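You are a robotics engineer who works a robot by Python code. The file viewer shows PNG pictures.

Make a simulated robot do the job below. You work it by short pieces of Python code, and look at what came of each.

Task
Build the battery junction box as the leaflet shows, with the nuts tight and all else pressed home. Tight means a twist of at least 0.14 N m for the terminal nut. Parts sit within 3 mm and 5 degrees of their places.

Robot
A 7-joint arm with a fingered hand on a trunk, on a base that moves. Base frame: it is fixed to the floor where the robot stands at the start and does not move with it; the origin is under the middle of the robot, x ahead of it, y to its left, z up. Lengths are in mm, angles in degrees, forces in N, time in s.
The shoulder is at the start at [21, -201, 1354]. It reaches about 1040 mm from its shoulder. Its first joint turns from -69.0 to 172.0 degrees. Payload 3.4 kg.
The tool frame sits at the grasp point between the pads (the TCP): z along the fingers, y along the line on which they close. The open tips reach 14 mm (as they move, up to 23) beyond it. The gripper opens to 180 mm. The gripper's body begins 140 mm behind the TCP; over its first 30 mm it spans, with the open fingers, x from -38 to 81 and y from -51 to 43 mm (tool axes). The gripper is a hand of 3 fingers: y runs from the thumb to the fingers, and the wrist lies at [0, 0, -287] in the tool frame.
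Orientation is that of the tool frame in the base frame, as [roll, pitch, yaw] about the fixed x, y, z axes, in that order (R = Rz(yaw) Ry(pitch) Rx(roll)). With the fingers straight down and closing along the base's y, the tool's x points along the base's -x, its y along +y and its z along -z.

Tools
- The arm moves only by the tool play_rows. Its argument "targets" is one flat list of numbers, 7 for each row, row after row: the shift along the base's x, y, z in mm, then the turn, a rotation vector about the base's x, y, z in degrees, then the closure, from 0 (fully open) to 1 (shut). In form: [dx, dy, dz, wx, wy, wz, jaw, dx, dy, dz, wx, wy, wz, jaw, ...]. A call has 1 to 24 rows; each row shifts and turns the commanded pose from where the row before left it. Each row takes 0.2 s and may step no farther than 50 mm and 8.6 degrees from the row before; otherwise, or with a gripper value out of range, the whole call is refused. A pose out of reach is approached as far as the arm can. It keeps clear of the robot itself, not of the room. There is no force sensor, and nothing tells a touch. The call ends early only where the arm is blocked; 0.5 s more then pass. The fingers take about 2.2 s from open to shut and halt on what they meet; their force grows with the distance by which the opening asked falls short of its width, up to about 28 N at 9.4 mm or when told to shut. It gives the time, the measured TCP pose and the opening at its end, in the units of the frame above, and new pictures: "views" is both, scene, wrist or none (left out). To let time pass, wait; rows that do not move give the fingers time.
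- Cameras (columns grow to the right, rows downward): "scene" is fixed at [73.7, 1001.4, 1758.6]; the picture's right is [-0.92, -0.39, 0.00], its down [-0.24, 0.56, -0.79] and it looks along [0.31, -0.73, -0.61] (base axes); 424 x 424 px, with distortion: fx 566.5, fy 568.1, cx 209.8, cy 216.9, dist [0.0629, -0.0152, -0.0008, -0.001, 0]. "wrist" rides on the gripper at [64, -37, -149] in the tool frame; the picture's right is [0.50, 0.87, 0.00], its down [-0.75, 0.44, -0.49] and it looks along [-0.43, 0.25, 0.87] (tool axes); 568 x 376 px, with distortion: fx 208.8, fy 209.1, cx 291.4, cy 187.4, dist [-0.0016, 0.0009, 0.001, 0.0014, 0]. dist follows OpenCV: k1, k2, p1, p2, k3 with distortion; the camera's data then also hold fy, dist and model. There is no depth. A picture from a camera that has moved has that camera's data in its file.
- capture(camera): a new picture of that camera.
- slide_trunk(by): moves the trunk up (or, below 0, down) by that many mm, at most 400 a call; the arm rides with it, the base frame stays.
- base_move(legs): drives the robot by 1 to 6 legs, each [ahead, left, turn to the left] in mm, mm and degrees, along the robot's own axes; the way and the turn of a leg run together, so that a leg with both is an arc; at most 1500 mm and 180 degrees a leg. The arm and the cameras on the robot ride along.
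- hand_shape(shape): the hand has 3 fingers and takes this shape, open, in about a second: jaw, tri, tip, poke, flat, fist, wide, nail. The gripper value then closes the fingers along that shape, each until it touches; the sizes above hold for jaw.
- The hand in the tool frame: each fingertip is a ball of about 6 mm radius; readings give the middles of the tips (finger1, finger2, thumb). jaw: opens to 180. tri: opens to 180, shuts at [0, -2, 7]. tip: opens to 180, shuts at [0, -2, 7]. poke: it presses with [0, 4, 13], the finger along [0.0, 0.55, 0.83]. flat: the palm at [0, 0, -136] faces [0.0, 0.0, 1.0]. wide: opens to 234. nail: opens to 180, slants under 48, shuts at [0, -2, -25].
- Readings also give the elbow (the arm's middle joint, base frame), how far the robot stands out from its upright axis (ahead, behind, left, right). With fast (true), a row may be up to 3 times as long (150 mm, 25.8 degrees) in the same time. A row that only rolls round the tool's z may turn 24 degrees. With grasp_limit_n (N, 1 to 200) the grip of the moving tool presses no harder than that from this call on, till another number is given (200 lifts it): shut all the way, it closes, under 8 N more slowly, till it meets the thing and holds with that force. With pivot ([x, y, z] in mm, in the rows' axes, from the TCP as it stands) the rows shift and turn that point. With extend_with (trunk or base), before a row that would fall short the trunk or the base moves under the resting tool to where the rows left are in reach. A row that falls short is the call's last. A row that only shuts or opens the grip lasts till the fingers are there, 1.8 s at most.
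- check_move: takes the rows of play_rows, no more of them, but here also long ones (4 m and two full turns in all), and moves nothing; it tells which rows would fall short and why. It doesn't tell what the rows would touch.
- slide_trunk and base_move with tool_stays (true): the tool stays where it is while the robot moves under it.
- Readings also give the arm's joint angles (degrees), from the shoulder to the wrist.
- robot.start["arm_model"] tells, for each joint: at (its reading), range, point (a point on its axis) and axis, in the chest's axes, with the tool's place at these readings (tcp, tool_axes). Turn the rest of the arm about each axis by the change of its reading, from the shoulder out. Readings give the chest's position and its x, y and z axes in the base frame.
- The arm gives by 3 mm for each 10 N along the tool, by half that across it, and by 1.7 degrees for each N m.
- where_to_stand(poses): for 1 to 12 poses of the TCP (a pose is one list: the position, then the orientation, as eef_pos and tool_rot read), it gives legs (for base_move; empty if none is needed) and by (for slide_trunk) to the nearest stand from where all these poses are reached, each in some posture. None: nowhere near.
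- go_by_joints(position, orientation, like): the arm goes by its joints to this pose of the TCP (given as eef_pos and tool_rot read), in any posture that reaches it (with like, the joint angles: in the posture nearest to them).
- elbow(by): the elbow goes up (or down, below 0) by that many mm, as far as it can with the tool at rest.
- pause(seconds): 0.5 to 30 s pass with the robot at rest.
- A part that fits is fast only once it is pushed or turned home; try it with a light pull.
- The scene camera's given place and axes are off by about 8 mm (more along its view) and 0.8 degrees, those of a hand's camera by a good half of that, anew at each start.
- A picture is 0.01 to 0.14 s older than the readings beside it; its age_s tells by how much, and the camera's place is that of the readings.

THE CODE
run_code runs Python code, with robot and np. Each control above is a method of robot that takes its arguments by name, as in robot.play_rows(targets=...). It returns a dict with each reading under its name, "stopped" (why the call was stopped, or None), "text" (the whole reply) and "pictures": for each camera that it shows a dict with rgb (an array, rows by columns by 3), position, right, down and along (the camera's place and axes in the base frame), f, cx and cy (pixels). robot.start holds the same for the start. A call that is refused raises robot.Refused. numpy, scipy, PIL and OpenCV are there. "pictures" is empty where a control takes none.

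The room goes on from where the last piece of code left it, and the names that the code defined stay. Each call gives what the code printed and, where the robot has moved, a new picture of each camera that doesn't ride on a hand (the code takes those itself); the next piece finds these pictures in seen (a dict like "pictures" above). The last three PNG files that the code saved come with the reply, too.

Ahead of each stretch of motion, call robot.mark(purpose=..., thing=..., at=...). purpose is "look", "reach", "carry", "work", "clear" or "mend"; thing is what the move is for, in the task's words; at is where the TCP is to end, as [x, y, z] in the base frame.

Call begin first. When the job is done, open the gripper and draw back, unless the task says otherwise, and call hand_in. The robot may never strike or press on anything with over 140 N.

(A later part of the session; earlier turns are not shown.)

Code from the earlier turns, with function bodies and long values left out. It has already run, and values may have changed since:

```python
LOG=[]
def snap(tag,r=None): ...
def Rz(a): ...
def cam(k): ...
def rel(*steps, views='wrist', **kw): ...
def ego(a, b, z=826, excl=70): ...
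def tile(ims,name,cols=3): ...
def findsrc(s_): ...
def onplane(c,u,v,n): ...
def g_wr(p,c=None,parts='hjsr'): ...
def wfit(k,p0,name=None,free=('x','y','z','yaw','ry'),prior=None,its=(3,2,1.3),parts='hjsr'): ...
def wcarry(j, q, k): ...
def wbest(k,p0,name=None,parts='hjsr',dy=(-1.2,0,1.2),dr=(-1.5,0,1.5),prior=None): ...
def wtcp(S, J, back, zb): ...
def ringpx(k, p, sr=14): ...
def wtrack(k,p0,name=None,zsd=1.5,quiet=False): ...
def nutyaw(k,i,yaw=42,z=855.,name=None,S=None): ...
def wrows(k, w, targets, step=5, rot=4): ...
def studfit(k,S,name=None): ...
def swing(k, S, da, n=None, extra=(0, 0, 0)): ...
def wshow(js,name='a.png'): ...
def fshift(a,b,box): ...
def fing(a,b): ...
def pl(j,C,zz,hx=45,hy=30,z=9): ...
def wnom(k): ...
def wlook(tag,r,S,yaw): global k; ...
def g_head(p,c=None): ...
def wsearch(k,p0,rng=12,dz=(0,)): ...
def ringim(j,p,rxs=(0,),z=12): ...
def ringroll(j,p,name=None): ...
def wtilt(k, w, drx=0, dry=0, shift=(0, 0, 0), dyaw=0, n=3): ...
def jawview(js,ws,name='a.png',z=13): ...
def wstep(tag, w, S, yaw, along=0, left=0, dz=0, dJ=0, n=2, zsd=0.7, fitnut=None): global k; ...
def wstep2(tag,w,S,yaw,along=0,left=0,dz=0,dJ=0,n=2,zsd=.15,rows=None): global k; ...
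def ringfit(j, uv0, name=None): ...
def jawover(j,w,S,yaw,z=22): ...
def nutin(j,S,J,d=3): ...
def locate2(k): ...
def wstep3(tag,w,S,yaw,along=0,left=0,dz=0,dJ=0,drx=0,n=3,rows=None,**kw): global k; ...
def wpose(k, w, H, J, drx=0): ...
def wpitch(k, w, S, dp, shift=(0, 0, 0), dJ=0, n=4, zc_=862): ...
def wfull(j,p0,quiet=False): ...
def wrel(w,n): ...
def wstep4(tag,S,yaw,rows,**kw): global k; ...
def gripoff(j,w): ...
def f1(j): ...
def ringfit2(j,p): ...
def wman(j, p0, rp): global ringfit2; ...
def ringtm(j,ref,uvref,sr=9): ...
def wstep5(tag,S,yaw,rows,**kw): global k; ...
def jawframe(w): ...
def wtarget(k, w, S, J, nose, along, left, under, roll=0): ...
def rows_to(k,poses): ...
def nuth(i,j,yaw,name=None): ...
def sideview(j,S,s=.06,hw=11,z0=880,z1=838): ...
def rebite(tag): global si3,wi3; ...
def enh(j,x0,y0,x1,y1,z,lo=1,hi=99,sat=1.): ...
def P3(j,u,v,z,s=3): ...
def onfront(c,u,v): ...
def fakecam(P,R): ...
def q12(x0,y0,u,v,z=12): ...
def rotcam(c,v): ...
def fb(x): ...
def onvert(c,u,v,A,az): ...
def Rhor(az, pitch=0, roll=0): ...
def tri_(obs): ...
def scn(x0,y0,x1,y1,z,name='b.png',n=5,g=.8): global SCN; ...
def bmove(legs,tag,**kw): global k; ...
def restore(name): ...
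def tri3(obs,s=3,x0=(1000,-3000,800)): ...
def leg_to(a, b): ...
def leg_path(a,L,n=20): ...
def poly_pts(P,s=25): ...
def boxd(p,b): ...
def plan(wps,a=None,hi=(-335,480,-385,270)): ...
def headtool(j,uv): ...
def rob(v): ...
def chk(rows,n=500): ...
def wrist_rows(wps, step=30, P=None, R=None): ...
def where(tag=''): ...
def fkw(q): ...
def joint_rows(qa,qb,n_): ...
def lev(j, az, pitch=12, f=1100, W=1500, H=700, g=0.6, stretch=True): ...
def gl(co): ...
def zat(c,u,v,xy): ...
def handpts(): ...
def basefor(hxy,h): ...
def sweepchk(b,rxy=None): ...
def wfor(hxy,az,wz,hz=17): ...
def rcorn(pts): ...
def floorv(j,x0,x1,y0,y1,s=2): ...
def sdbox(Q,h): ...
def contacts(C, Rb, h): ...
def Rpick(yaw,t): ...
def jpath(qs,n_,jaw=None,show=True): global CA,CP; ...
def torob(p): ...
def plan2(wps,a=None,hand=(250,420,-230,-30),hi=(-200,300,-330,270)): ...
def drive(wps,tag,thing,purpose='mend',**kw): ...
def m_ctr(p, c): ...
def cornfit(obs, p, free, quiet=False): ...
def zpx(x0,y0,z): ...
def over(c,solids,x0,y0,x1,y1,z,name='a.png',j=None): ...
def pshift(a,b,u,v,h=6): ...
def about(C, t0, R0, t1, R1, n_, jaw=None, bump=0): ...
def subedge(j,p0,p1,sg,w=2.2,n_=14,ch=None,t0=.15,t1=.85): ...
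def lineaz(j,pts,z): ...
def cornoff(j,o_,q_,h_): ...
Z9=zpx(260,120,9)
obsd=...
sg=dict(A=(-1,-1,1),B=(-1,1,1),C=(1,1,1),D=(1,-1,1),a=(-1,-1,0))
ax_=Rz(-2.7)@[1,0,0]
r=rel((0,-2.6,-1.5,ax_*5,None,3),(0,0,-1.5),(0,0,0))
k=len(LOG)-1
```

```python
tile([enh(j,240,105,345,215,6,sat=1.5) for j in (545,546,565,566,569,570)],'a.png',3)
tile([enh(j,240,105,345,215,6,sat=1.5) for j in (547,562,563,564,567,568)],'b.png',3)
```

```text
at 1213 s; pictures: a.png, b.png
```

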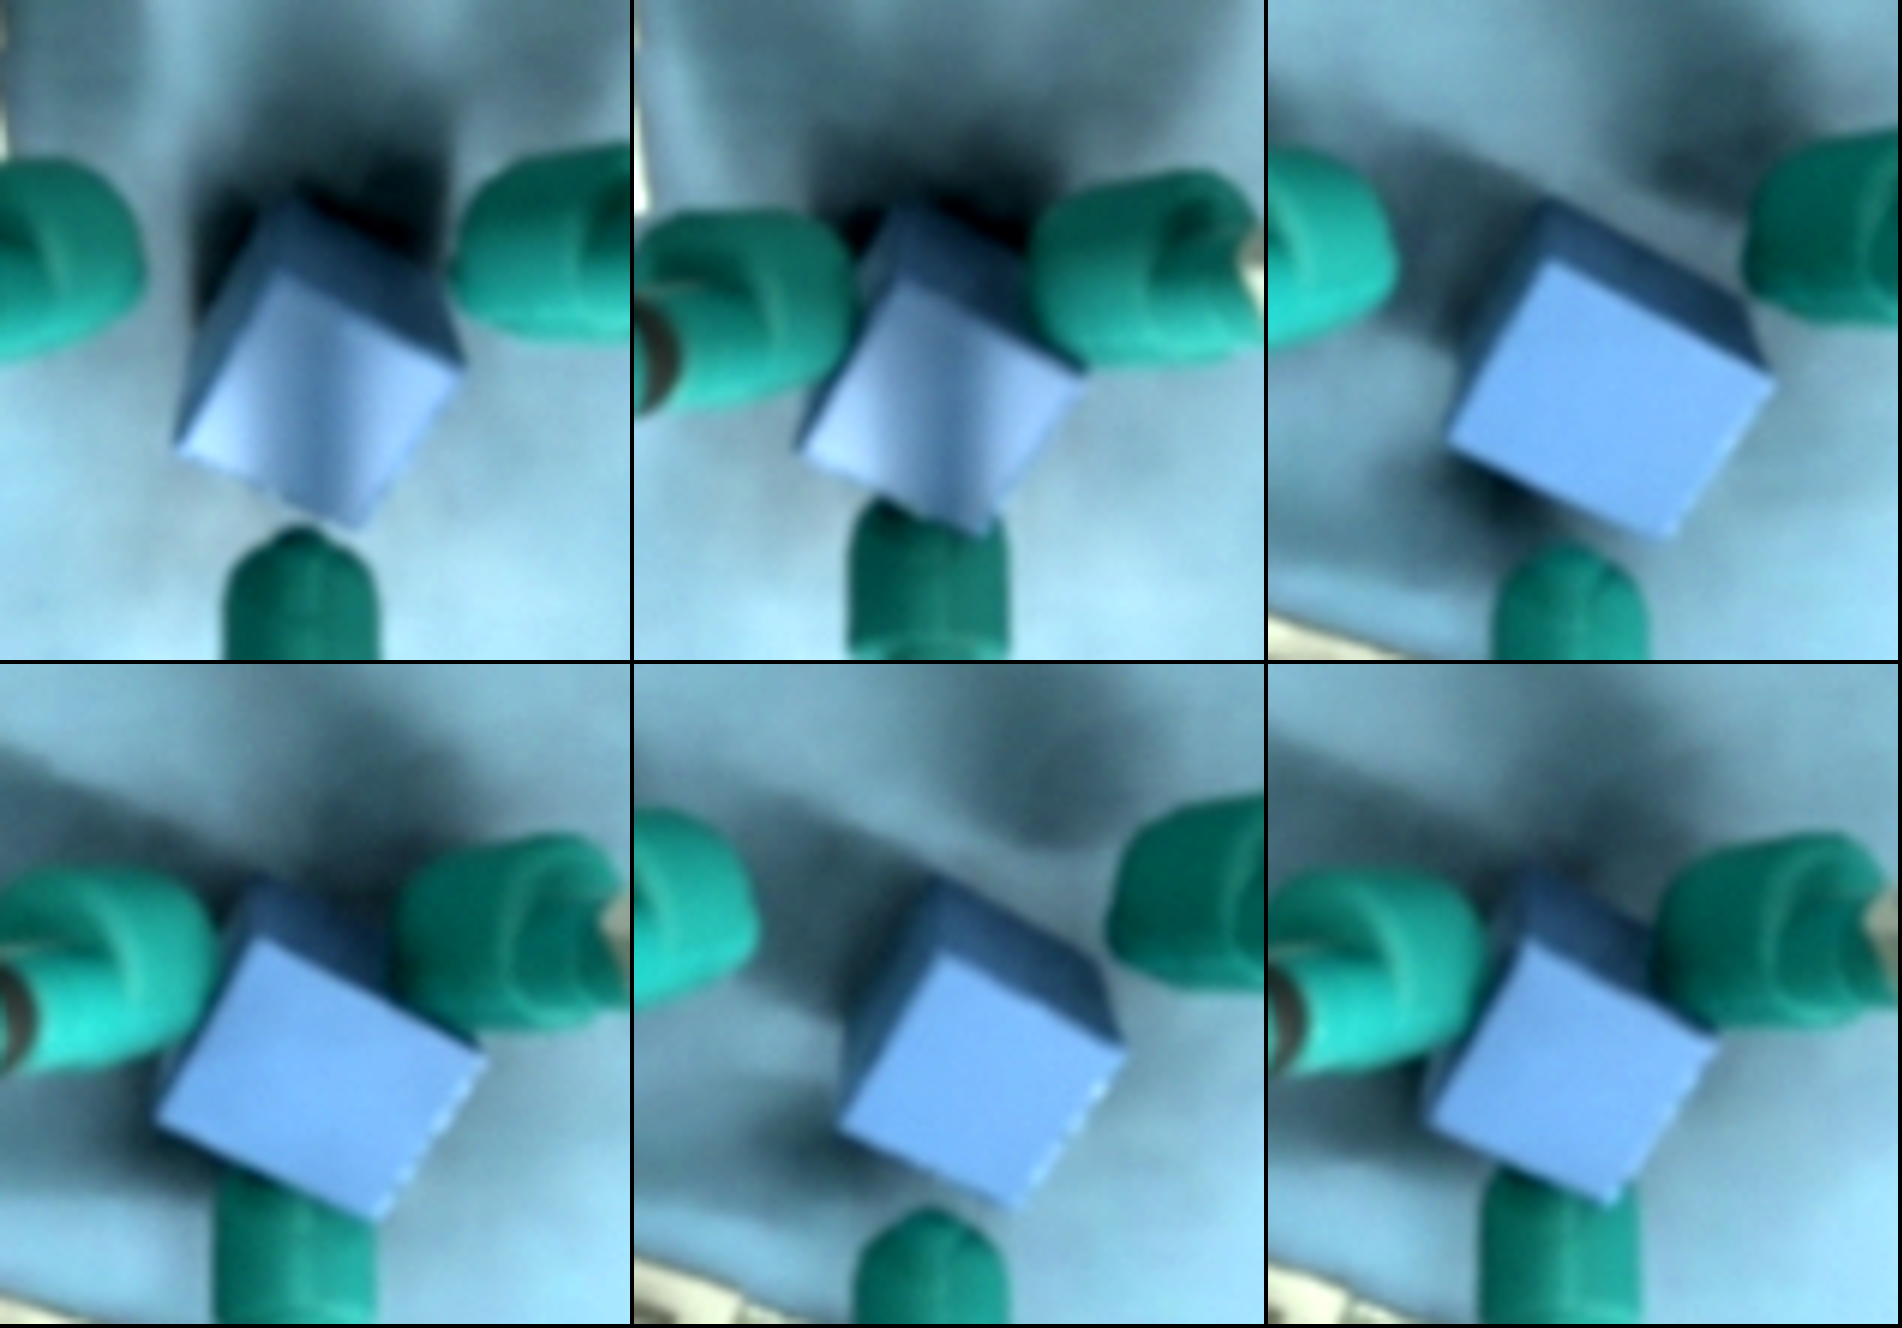

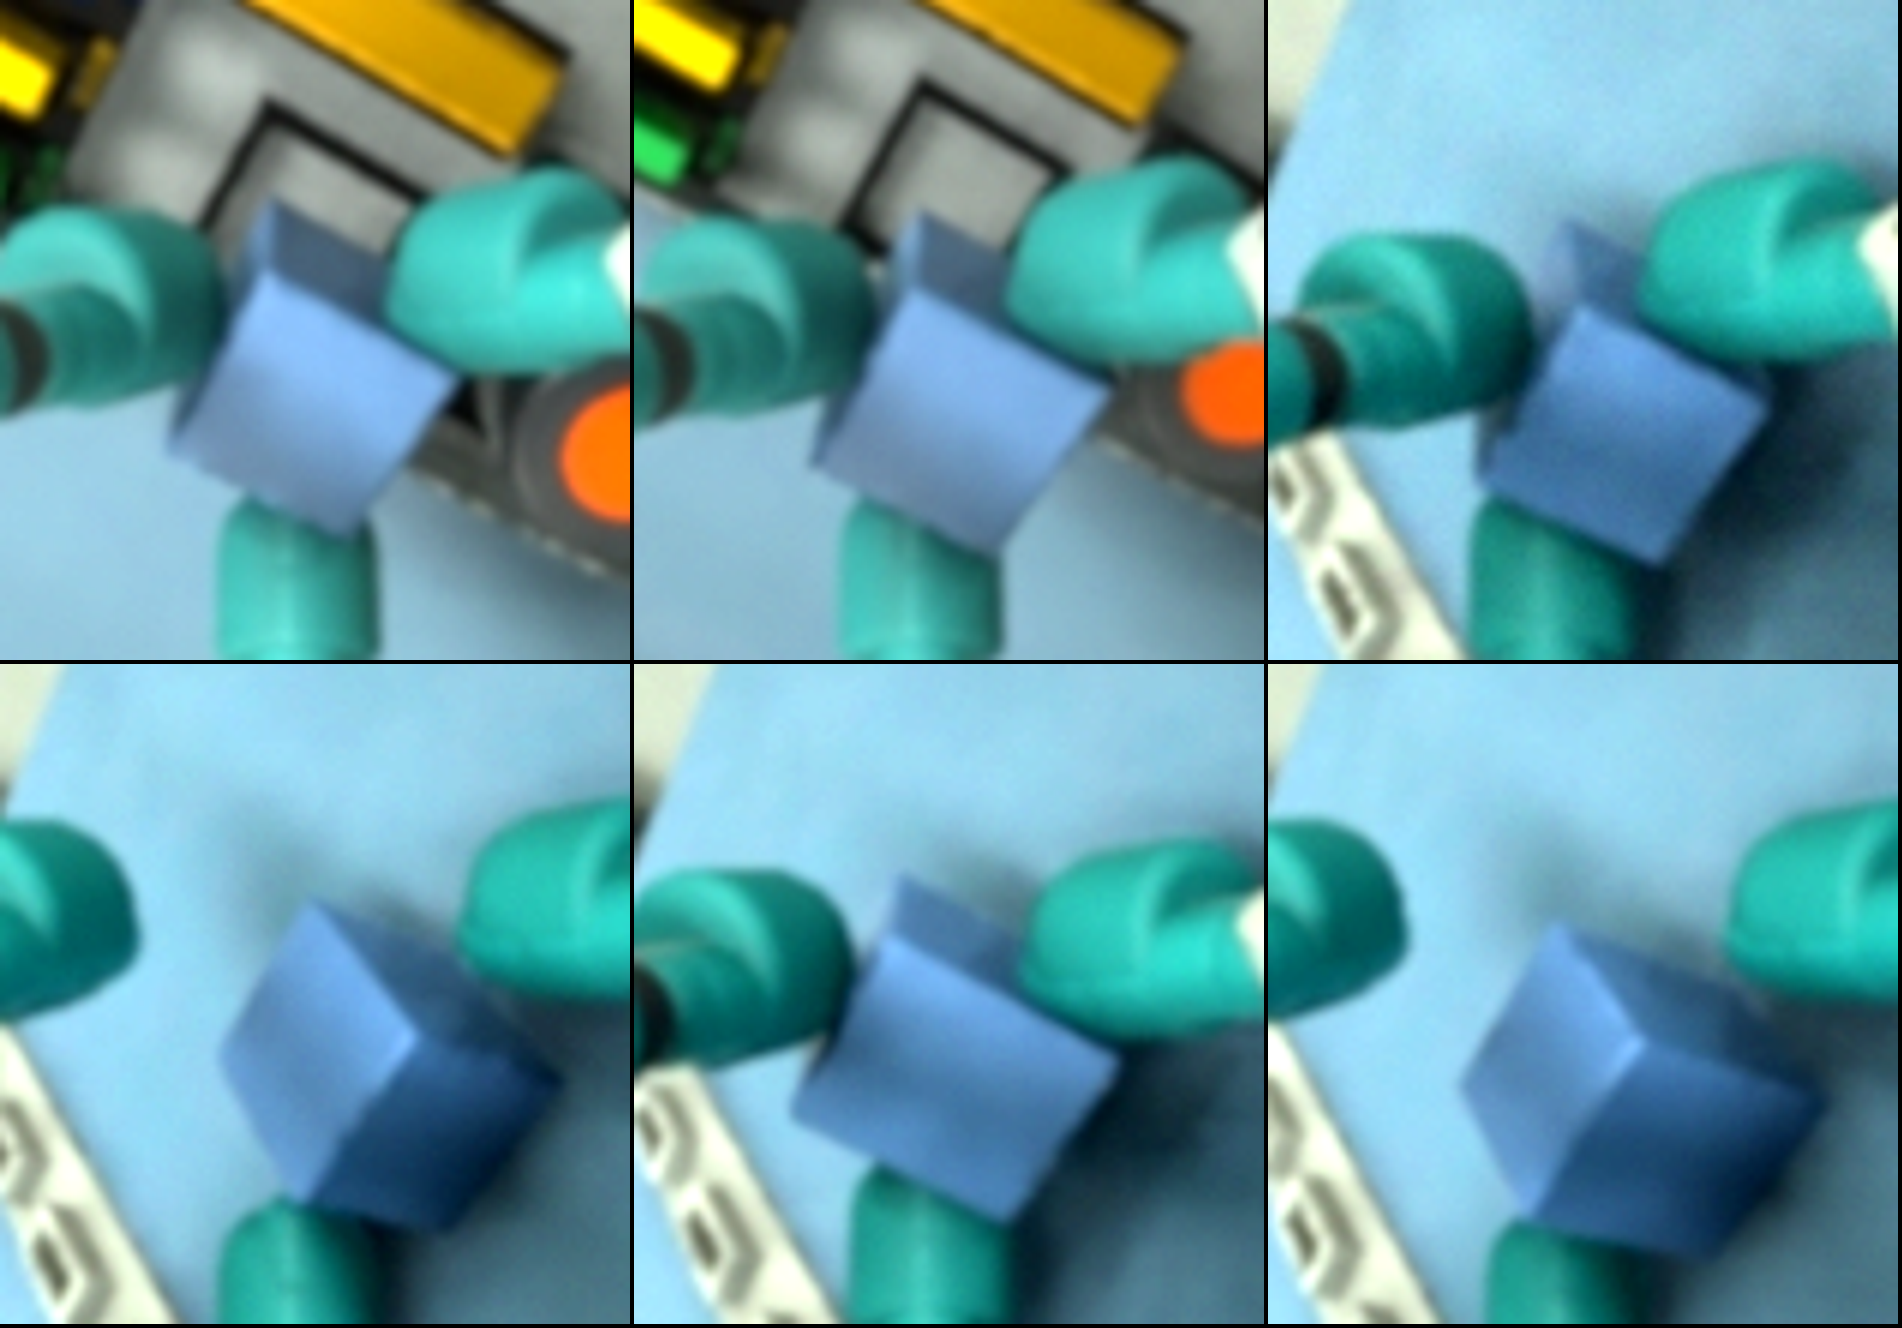

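```python
for j in range(0,215): print(j,LOG[j].get('tag'),LOG[j]['eef'].tolist(),LOG[j]['rot'][2])
```

```text
, -430.1, 953.9] -169.7
38 low1 [132.7, -429.0, 566.2] -169.8
39 low2 [252.9, -308.5, 275.5] 175.5
40 pass cube [391.3, -505.1, 925.9] 162.6
41 over pur [502.0, -499.3, 885.1] 156.7
42 grip pur [503.0, -499.5, 843.8] 156.9
43 pur over pocket [431.5, 21.3, 862.2] -93.6
44 pur in [432.9, 19.8, 848.7] -93.7
45 purple part pressed [434.3, 19.8, 846.6] -93.5
46 purple part pull [434.3, 19.7, 847.0] -93.6
47 over cube [348.4, -512.1, 874.5] 120.6
48 at cube [350.2, -516.7, 842.6] 120.6
49 grip cube [350.6, -516.1, 843.0] 120.6
50 cube lifted [363.9, -500.4, 889.9] 120.6
51 cube over pocket [416.3, -161.0, 863.7] 62.0
52 cube at rim [420.1, -163.4, 863.0] 60.5
53 cube leaned [416.8, -163.9, 863.2] 55.3
54 cube foot in [417.5, -164.7, 859.4] 56.6
55 cube deeper [417.7, -165.1, 859.0] 56.7
56 cube unloaded [417.8, -165.0, 859.5] 56.8
57 cube leaned more [416.0, -163.3, 858.7] 55.6
58 cube sunk [417.7, -164.0, 858.0] 59.3
59 cube sunk 2 [416.4, -162.7, 857.5] 60.4
60 cube sunk 3 [415.6, -162.0, 856.7] 60.3
61 cube released [414.9, -161.2, 852.4] 60.5
62 cube regripped [416.8, -159.0, 859.2] 60.5
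63 cube over pocket 2 [416.0, -163.2, 861.8] 53.0
64 cube foot in 2 [417.6, -164.7, 857.9] 53.5
65 cube foot in 3 [417.1, -163.6, 857.6] 53.5
66 cube foot in 4 [417.1, -163.8, 857.1] 53.5
67 cube to wall [418.7, -162.7, 857.3] 53.4
68 cube righted [417.7, -159.8, 859.4] 54.3
69 cube above rim [416.1, -163.0, 859.5] 54.3
70 cube on rim [417.0, -163.9, 859.0] 54.3
71 cube on rim 2 [417.1, -163.8, 856.8] 54.5
72 cube over pocket 3 [418.6, -165.6, 860.7] 52.7
73 cube foot in 5 [417.3, -165.3, 858.6] 52.8
74 cube foot in 6 [417.7, -163.6, 857.6] 52.5
75 cube foot in 7 [417.2, -162.7, 857.8] 52.5
76 cube ready [418.6, -163.3, 860.2] 52.6
77 cube ready 2 [418.1, -163.2, 859.8] 52.6
78 cube released 2 [418.3, -162.8, 858.6] 52.6
79 cube regripped 2 [416.5, -162.6, 858.2] 46.6
80 over the fallen cube [413.7, -176.0, 919.6] 57.7
81 before cube pick [422.2, -191.4, 874.3] 118.7
82 at leaning cube [428.6, -191.6, 859.3] 118.7
83 leaning cube gripped [431.4, -189.7, 859.4] 117.3
84 leaning cube lifted [426.6, -190.1, 871.9] 117.3
85 cube on table [445.5, -266.1, 848.2] 117.9
86 over lying cube [414.8, -182.5, 892.8] -147.5
87 tips on cube [421.2, -173.4, 862.9] -149.0
88 cube slid 1 [414.4, -163.6, 861.6] -179.1
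89 cube slid 2 [407.3, -160.4, 889.1] 139.6
90 poke shape [405.8, -168.1, 925.4] 139.7
91 poke above cube [421.3, -176.9, 862.7] 135.1
92 poke on cube [421.0, -176.9, 861.8] 135.1
93 poke drag 1 [417.6, -170.1, 862.8] 135.1
94 poke at corner [432.1, -189.4, 866.6] 110.2
95 poke drag 2 [423.1, -192.7, 866.7] 142.2
96 poke push 1 [429.3, -185.2, 858.0] 162.3
97 finger over foot [407.0, -164.7, 860.7] -92.6
98 finger near foot [402.6, -159.9, 852.4] -92.7
99 foot pressed 1 [402.6, -159.7, 847.5] -92.7
100 foot pressed 2 [402.8, -159.8, 843.7] -92.7
101 foot pressed 3 [407.5, -164.1, 846.9] -92.7
102 foot pressed 4 [406.4, -164.9, 846.5] -92.7
103 cube upright? [402.5, -162.1, 870.9] -92.6
104 cube rocked [419.8, -165.3, 863.7] -92.7
105 cube rocked 2 [414.3, -165.1, 863.1] -92.7
106 cube pressed [416.4, -166.9, 859.3] -92.7
107 cube tug [412.6, -166.8, 859.8] -92.8
108 cube pressed 2 [413.9, -165.8, 858.1] -92.7
109 over green fuse [505.8, 87.6, 912.2] -113.1
110 above green [519.2, 123.3, 856.8] -115.1
111 green gripped [517.8, 124.0, 843.2] -116.1
112 green over slot [489.7, -119.7, 877.2] -92.0
113 green in [487.1, -116.3, 867.4] -92.6
114 green pressed [486.2, -116.2, 862.0] -92.5
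115 green pressed 2 [486.4, -116.4, 858.1] -92.5
116 green pull [488.2, -117.2, 861.2] -92.6
117 above yellow [411.9, 238.3, 857.8] -171.9
118 yellow gripped [411.4, 241.1, 844.2] -172.4
119 yellow over slot [467.5, -116.1, 876.3] -95.1
120 yellow in [469.2, -119.8, 868.5] -94.1
121 yellow pressed [468.8, -116.1, 861.8] -94.2
122 yellow pressed 2 [470.1, -119.4, 860.3] -94.1
123 yellow pull [469.3, -118.2, 862.2] -94.1
124 left yellow [467.1, -120.9, 885.7] -94.1
125 above blue [476.5, 174.3, 858.7] -109.1
126 blue gripped [473.2, 173.1, 844.1] -108.6
127 blue over slot [451.2, -120.7, 876.9] -92.8
128 blue in [449.2, -119.9, 870.3] -90.3
129 blue in 2 [451.0, -120.3, 869.2] -90.3
130 blue unloaded [450.2, -120.1, 870.0] -90.3
131 blue shifted [451.6, -119.3, 870.6] -90.2
132 blue in 3 [450.8, -119.7, 868.2] -90.2
133 blue in 4 [452.8, -120.6, 866.9] -90.2
134 blue drawn [451.0, -127.2, 867.6] -90.2
135 blue leaned [451.4, -125.5, 870.0] -90.1
136 blue swung [450.7, -117.9, 864.9] -90.1
137 blue pressed [451.3, -116.9, 861.2] -90.2
138 blue pressed 2 [450.9, -118.0, 859.3] -90.3
139 blue pull [450.8, -117.9, 859.8] -90.1
140 left blue [450.5, -117.8, 884.8] -89.9
141 above red [343.1, 199.1, 860.0] -154.0
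142 red gripped [344.2, 194.1, 844.7] -153.6
143 red over slot [431.1, -114.8, 872.3] -92.5
144 red in [431.2, -117.7, 869.0] -92.6
145 red in 2 [431.3, -119.6, 866.9] -92.6
146 red press 0 [431.7, -119.5, 864.4] -92.5
147 red press 1 [432.0, -120.1, 862.7] -92.6
148 red press 2 [430.8, -118.5, 861.3] -92.5
149 red press 3 [432.0, -119.1, 859.2] -92.6
150 red unloaded [431.7, -119.0, 859.7] -92.4
151 red pull [432.0, -119.6, 860.4] -92.6
152 red pull 2 [431.8, -119.5, 860.8] -92.4
153 left red [430.0, -120.1, 887.4] -92.4
154 on blue [460.1, -118.3, 880.4] -92.4
155 blue righted [456.1, -117.5, 879.0] -92.4
156 on blue 2 [461.0, -117.5, 878.7] -92.4
157 blue righted 2 [456.0, -118.7, 877.3] -92.4
158 blue top press [456.2, -118.2, 877.2] -92.5
159 blue top press 2 [456.6, -118.4, 876.9] -92.5
160 on yellow [479.2, -120.0, 880.6] -92.6
161 yellow righted [475.7, -119.7, 876.6] -92.5
162 yellow top press [476.5, -118.9, 876.1] -92.6
163 on green [498.2, -120.4, 877.6] -92.5
164 green righted [494.6, -120.4, 877.1] -92.5
165 green top press [495.0, -122.2, 876.2] -92.5
166 over red [435.6, -117.6, 878.3] -92.6
167 red top press [437.5, -117.5, 875.6] -92.4
168 beside red [411.5, -118.2, 867.5] -92.6
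169 red nudge [414.8, -118.5, 866.5] -92.6
170 red nudge 2 [418.0, -117.6, 866.5] -92.6
171 red nudge 3 [421.4, -110.6, 866.4] -92.6
172 red after nudge [414.2, -112.7, 881.3] -92.6
173 on red [441.1, -119.4, 877.0] -92.7
174 red righted [437.9, -117.1, 877.5] -92.6
175 red top press 2 [440.2, -118.3, 876.6] -92.5
176 fuses done [427.2, -101.5, 908.0] -92.5
177 over inner nut [377.4, -126.6, 886.7] -82.1
178 near inner nut [380.7, -124.9, 850.5] -82.1
179 inner nut gripped [382.0, -125.0, 842.9] -82.0
180 above inner nut [384.8, -121.8, 905.9] -82.0
181 nut over table [404.9, 149.4, 846.8] -109.8
182 nut on table [405.8, 151.0, 836.6] -109.7
183 nut set down [405.6, 150.7, 850.1] -109.8
184 main hover [620.1, 350.4, 891.2] -126.0
185 main down [612.4, 355.3, 839.5] -126.4
186 main grip [612.0, 355.2, 839.3] -126.5
187 main lift [609.3, 354.7, 860.7] -126.5
188 main high [608.6, 356.3, 970.7] -126.5
189 main over studs [382.7, -59.7, 886.9] -93.4
190 main low [383.7, -57.7, 875.7] -92.9
191 main enter [385.5, -56.4, 865.1] -92.8
192 main seated [382.8, -57.0, 852.1] -92.9
193 main released [373.0, -57.4, 875.5] -92.9
194 bus hover [439.2, 317.9, 866.1] -39.7
195 bus down [437.4, 317.5, 835.1] -39.7
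196 bus grip [438.0, 318.3, 834.3] -39.7
197 bus lift [435.6, 312.3, 861.3] -41.6
198 bus over [392.0, 20.3, 894.0] -98.2
199 bus low [387.5, 21.4, 886.5] -98.2
200 bus enter [388.7, 22.9, 879.2] -98.2
201 bus seated [389.8, 25.4, 865.7] -97.7
202 bus released [392.3, 23.9, 906.0] -97.7
203 shunt hover [591.4, -30.9, 864.7] 165.6
204 shunt down [594.7, -28.6, 833.9] 165.5
205 shunt grip [594.6, -28.9, 833.7] 165.5
206 shunt lift [591.4, -31.1, 869.6] 165.5
207 shunt over [381.4, -140.7, 894.1] -85.7
208 shunt low [381.8, -137.2, 889.1] -85.2
209 shunt low2 [382.3, -139.1, 888.0] -85.2
210 shunt enter [382.4, -138.5, 881.2] -85.2
211 shunt seated [381.7, -139.3, 867.8] -85.2
212 shunt released [381.8, -141.5, 904.3] -85.2
213 after base [313.7, -279.2, 903.2] -85.3
214 near nut B [315.1, -274.2, 848.2] -99.9
at 1213 s; pictures: none, as the robot has not moved
```

```python
robot.mark(purpose='work',thing='blue relay',at=[482.5,-67,855])
r=rel((0,-1.6,-4.5,0,None,3),(0,0,0),grasp_limit_n=11);snap('relay pushed on',r);k=len(LOG)-1
ego(k-1,k)
print(pshift(k-1,k,290,157),pshift(k-1,k,320,170))
tile([enh(j,260,120,330,205,9) for j in (586,587,k)],'b.png',3);tile([enh(j,266,120,296,150,20) for j in (586,587,k)],'a.png',3)
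```

```text
t 1213.6 pos [482.1, -65.2, 858.6] rot [168.1, -0.2, 175.7] gap 31.0 stop None q [42.9, 37.0, -65.5, 94.6, 60.3, -76.3, -35.5]
   tips [[17.3, 9.6, 7.4], [-17.9, 9.5, 5.5], [0.1, -13.6, 3.5]]
pic 588 relay pushed on [ 412.8 -128.4  997. ]
ego 587->588 TCP shift [0.19, -0.92, -2.94] turn [0.27, 0.01, -0.03] n 153 med 0.17
[1.3 0.7] [1.4 0.5]
at 1214 s; pictures: scene, b.png, a.png
```

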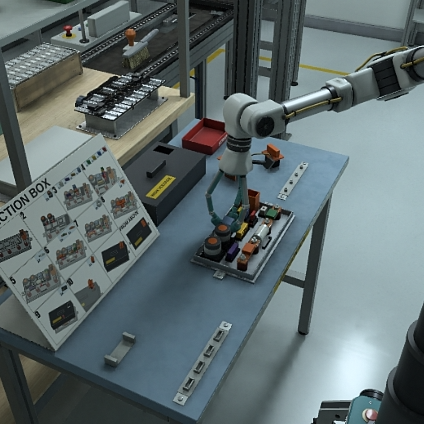

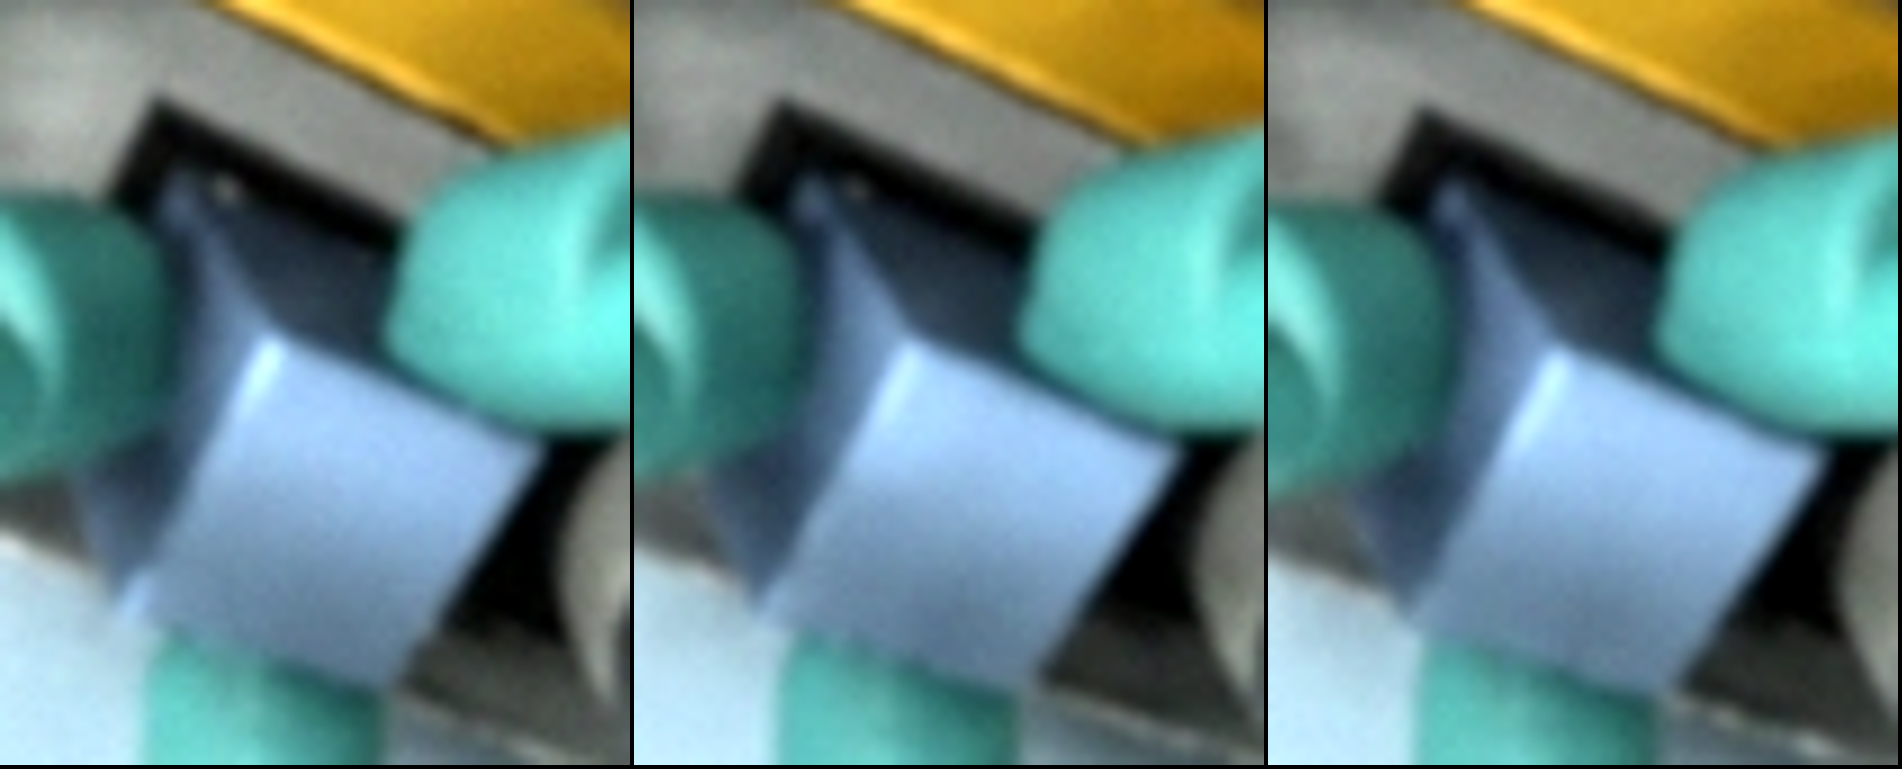

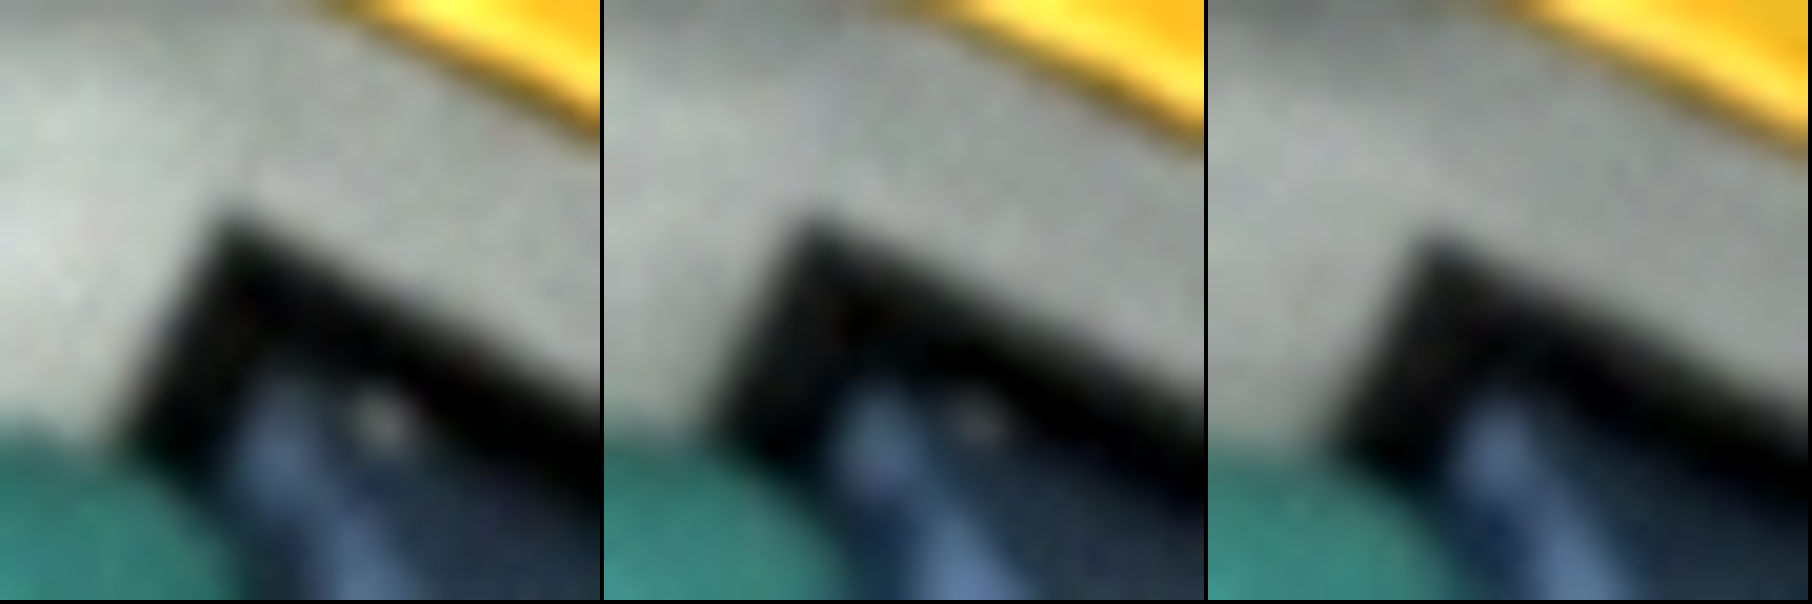

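```python
r=rel((0,-1.2,-3,0,None,2),(0,0,0));snap('relay pushed on 2',r);k=len(LOG)-1
ego(k-1,k)
print(pshift(k-1,k,291,158),pshift(k-1,k,321,170),pshift(k-1,k,304,196),pshift(k-1,k,280,141,4))
tile([enh(j,260,120,330,205,9) for j in (587,588,k)],'b.png',3);tile([enh(j,266,120,296,150,20) for j in (587,588,k)],'a.png',3)
```

```text
t 1214.5 pos [481.9, -64.9, 857.9] rot [168.0, -0.1, 175.7] gap 30.2 stop None q [42.7, 37.0, -65.5, 94.4, 60.3, -76.0, -35.8]
   tips [[17.3, 9.6, 7.4], [-17.2, 10.8, 5.3], [0.1, -13.6, 3.5]]
pic 589 relay pushed on 2 [ 414.9 -127.7  996.7]
ego 588->589 TCP shift [0.02, -0.64, -2.08] turn [0.08, 0.08, -0.0] n 149 med 0.17
[0.7 1.4] [0.6 0.2] [0.  0.6] [0.7 0.9]
at 1215 s; pictures: scene, b.png, a.png
```

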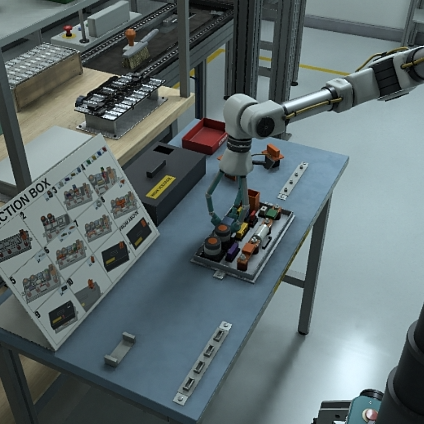

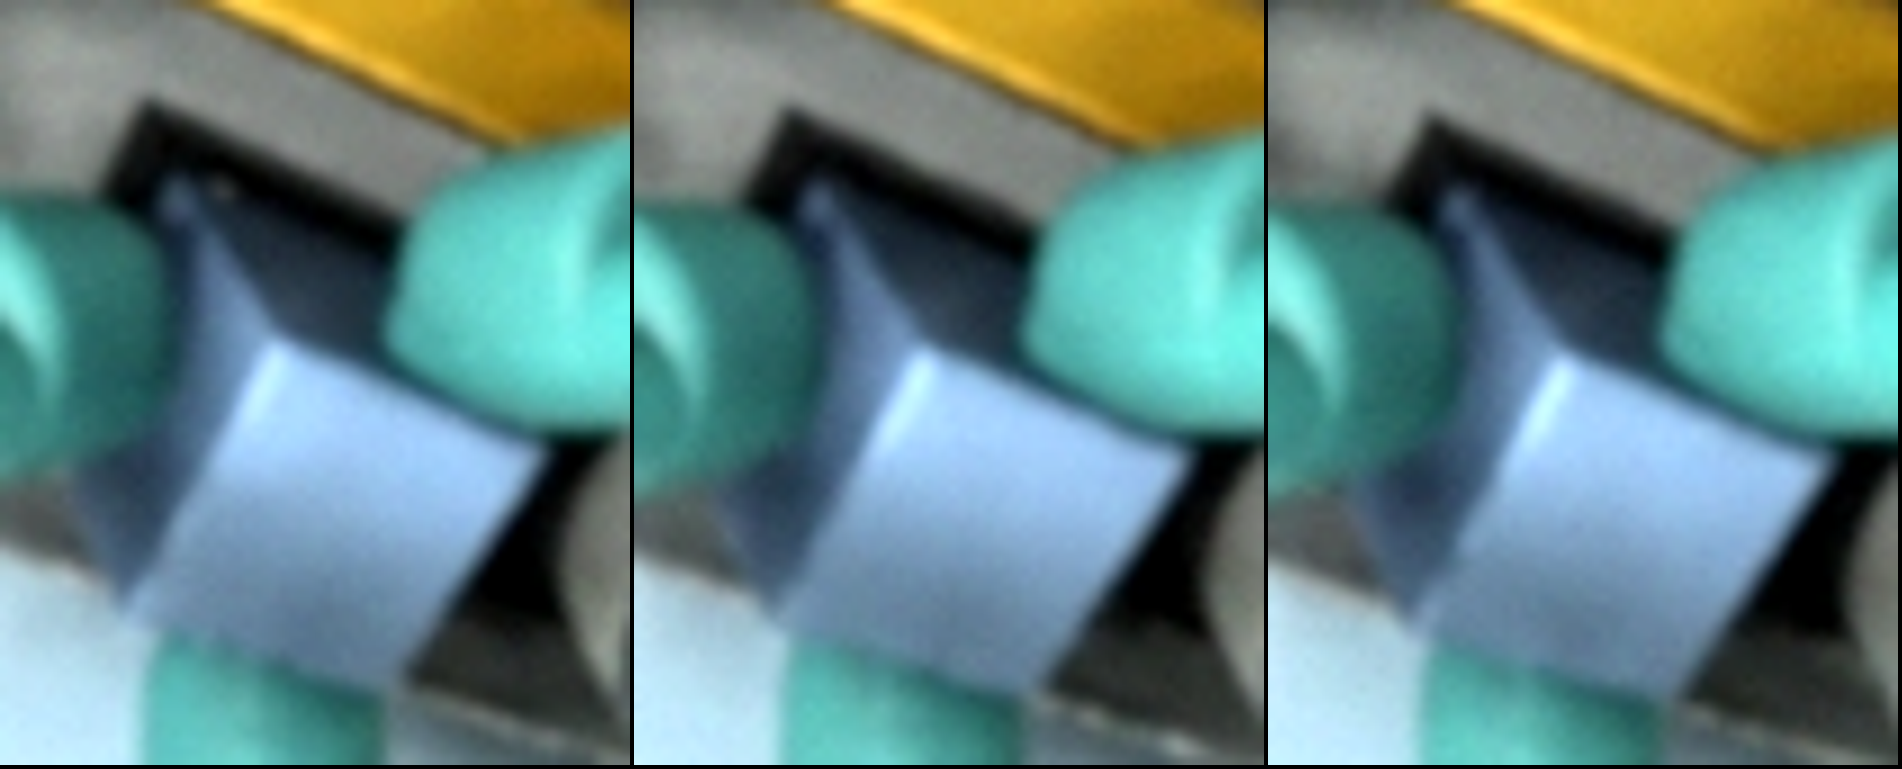

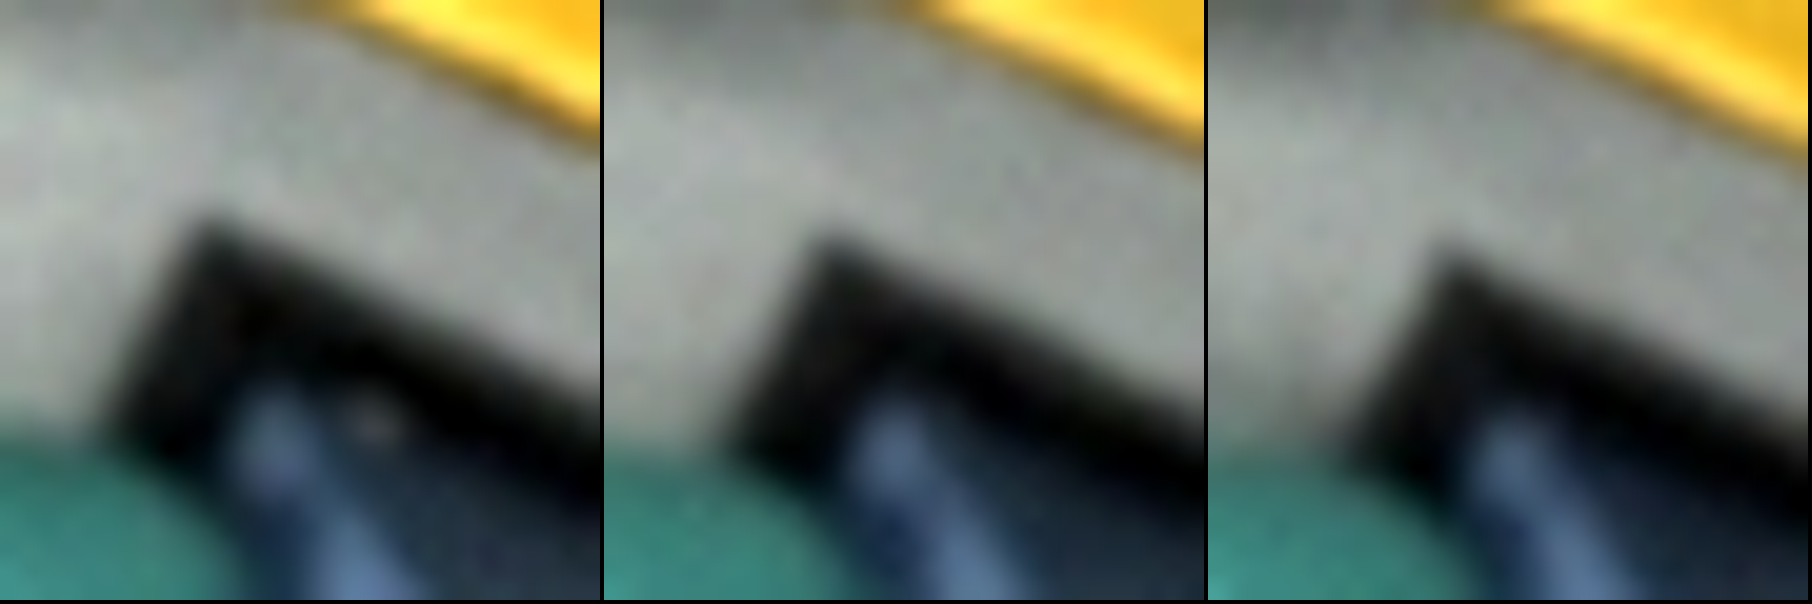

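```python
r=rel((0,0,4.2,0,None,2),(0,-3.5,0.8,0,None,2),(0,0,0));snap('relay drawn upright',r);k=len(LOG)-1
ego(k-1,k)
print(pshift(k-1,k,292,159),pshift(k-1,k,321,170),pshift(k-1,k,304,196),pshift(k-1,k,280,141,4))
tile([enh(j,260,120,330,205,9) for j in (587,589,k)],'b.png',3);tile([enh(j,266,120,296,150,20) for j in (587,589,k)],'a.png',3)
```

```text
t 1216.1 pos [482.9, -69.1, 858.3] rot [168.1, -0.3, 175.8] gap 30.2 stop None q [42.7, 37.4, -65.3, 94.5, 60.6, -76.1, -36.1]
   tips [[17.1, 10.7, 6.5], [-17.2, 10.8, 5.3], [-0.3, -13.8, 4.6]]
pic 590 relay drawn upright [ 414.6 -130.5  998.2]
ego 589->590 TCP shift [0.25, -3.5, 1.01] turn [0.04, -0.01, 0.04] n 159 med 0.25
[ 0.2 -1.7] [1.1 0. ] [ 1.2 -0. ] [2.7 1. ]
at 1216 s; pictures: scene, b.png, a.png
```

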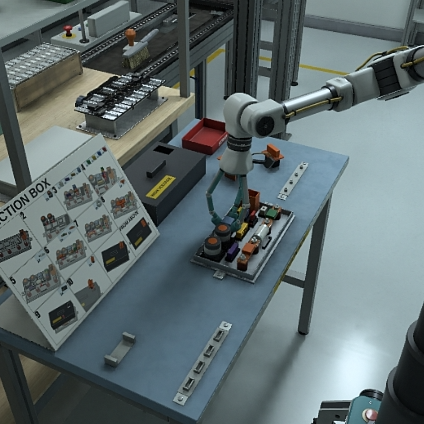

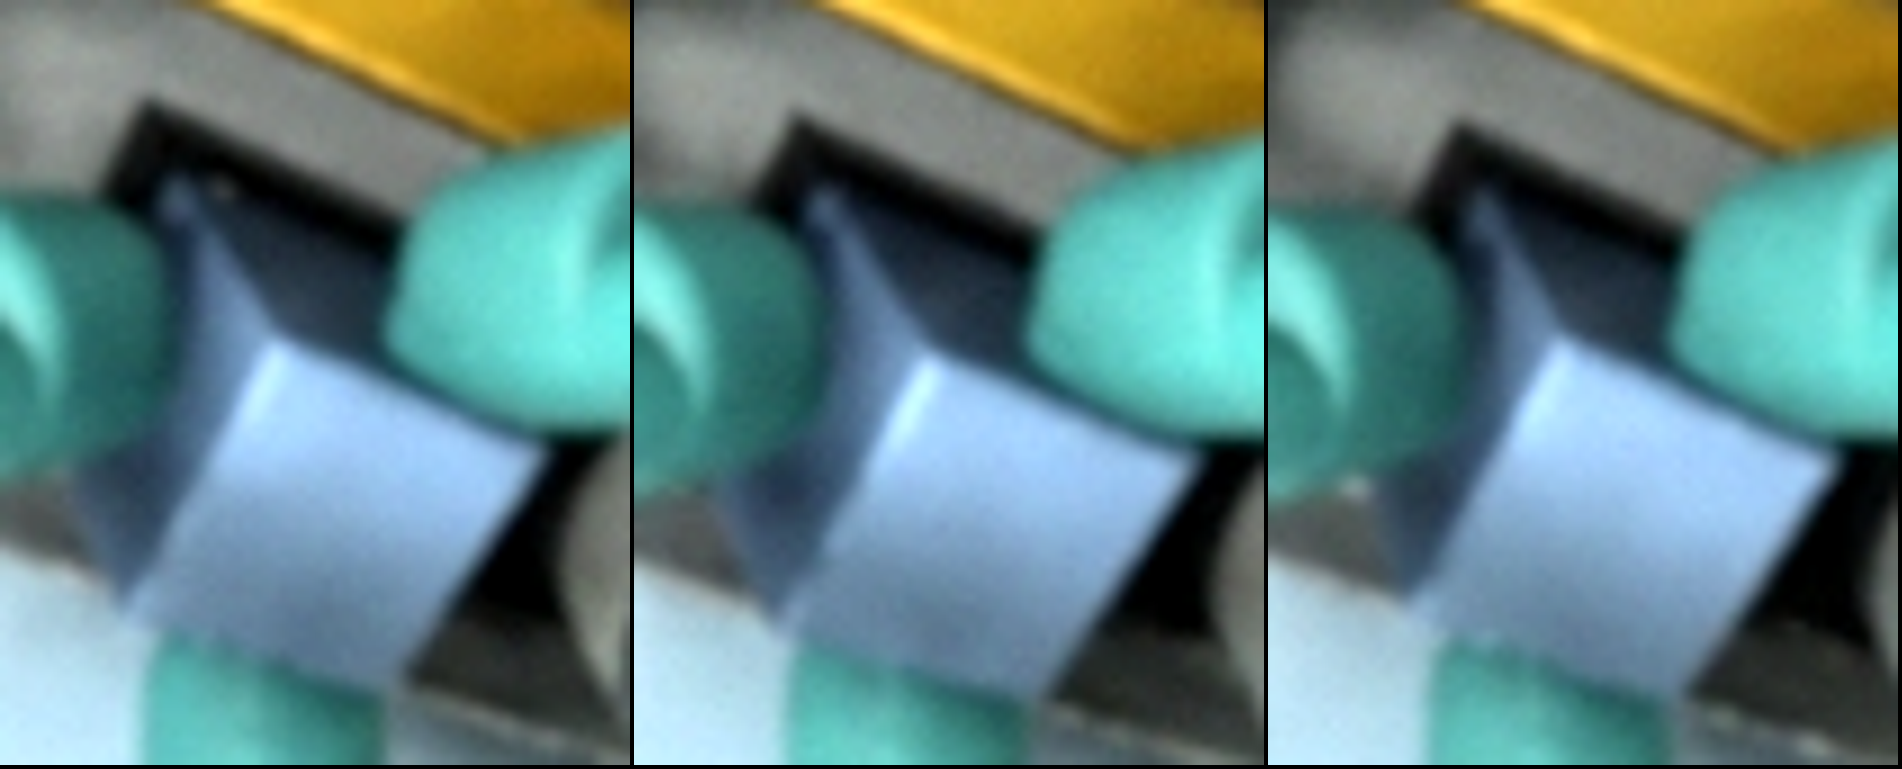

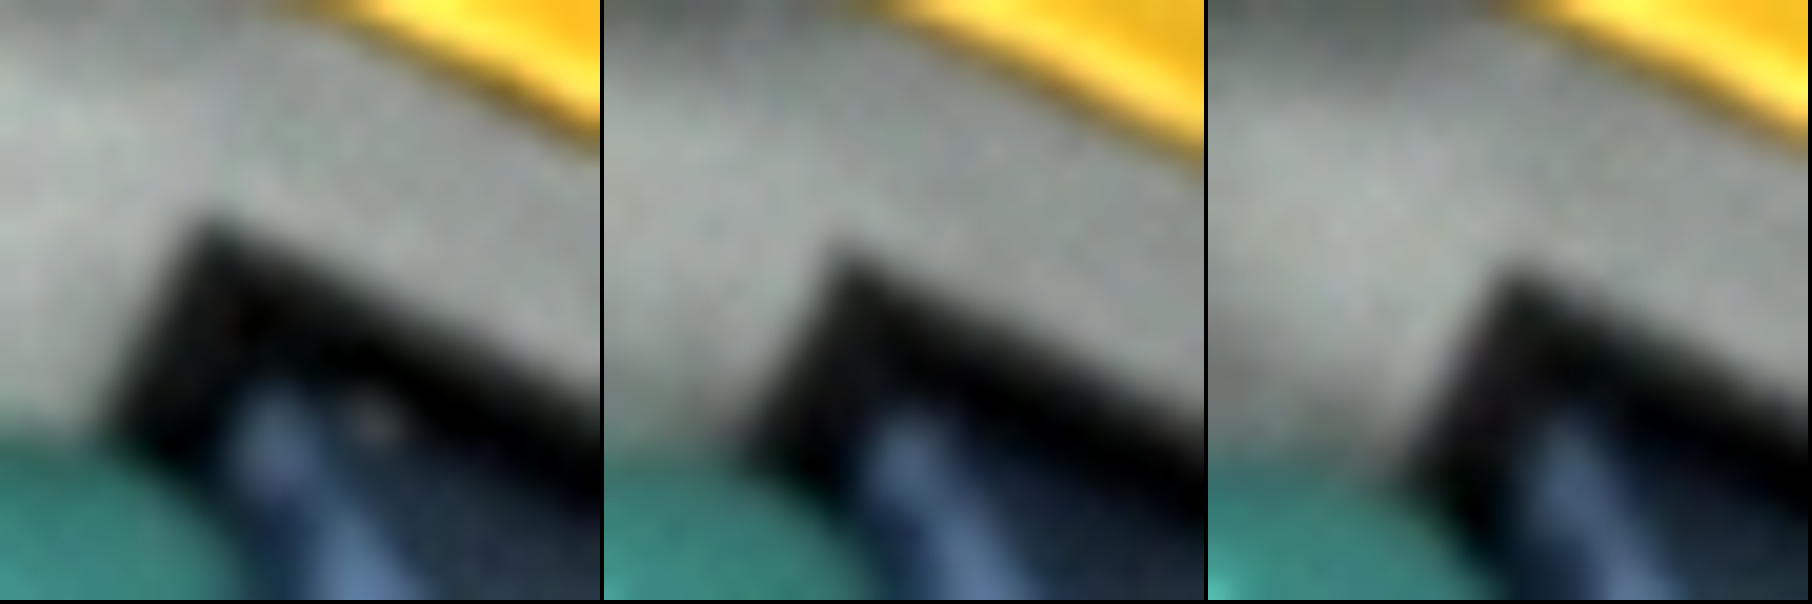

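```python
obsd[587]=dict(A=(272,340),B=(548,455),C=(396,697),D=(122,614),a=(177,175),O=(150,96))
obsd[589]=dict(A=(292,355),B=(567,460),C=(410,700),D=(145,632),a=(188,190),O=(165,110))
obsd[590]=dict(A=(292,338),B=(574,462),C=(412,697),D=(140,607),a=(207,188),O=(192,120))
for j in (587,589,590):
    o=obsd[j];c=cam(j);p=dict(x=484,y=-63,z=LOG[j]['eef'][2]-31,yaw=-2.7,rx=0,ry=0,a=28,b=28,h=32)
    q=cornfit([(c,sg[n],Z9(*o[n])) for n in sg],p,['x','y','z','yaw','rx','ry'])
r=rel((0,-1.2,-6,0,None,3),(0,0,0));snap('relay pushed on 3',r);k=len(LOG)-1
ego(k-1,k)
print(pshift(k-1,k,292,158),pshift(k-1,k,321,170),pshift(k-1,k,304,196),pshift(k-1,k,282,142,4))
tile([enh(j,260,120,330,205,9) for j in (589,590,k)],'b.png',3);tile([enh(j,266,120,296,150,20) for j in (589,590,k)],'a.png',3)
```

```text
{'x': 484.08, 'y': -60.85, 'z': 833.21, 'yaw': -2.51, 'rx': -4.62, 'ry': -1.15} res 0.97
{'x': 486.22, 'y': -60.52, 'z': 830.66, 'yaw': -1.99, 'rx': -5.83, 'ry': -1.58} res 0.77
{'x': 485.63, 'y': -61.19, 'z': 830.85, 'yaw': -3.03, 'rx': -1.72, 'ry': -1.87} res 1.1
t 1217.3 pos [482.1, -69.4, 856.7] rot [167.9, -0.1, 175.8] gap 30.2 stop None q [42.6, 37.4, -65.2, 94.0, 60.7, -75.7, -36.6]
   tips [[18.1, 10.6, 6.1], [-16.7, 11.5, 5.6], [-0.1, -12.7, 4.6]]
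pic 591 relay pushed on 3 [ 413.8 -133.5  995.7]
ego 590->591 TCP shift [0.57, -1.6, -2.25] turn [0.17, -0.14, 0.04] n 148 med 0.22
[0.8 0.3] [1.1 0.2] [0.9 0.6] [1.8 1. ]
at 1217 s; pictures: scene, b.png, a.png
```

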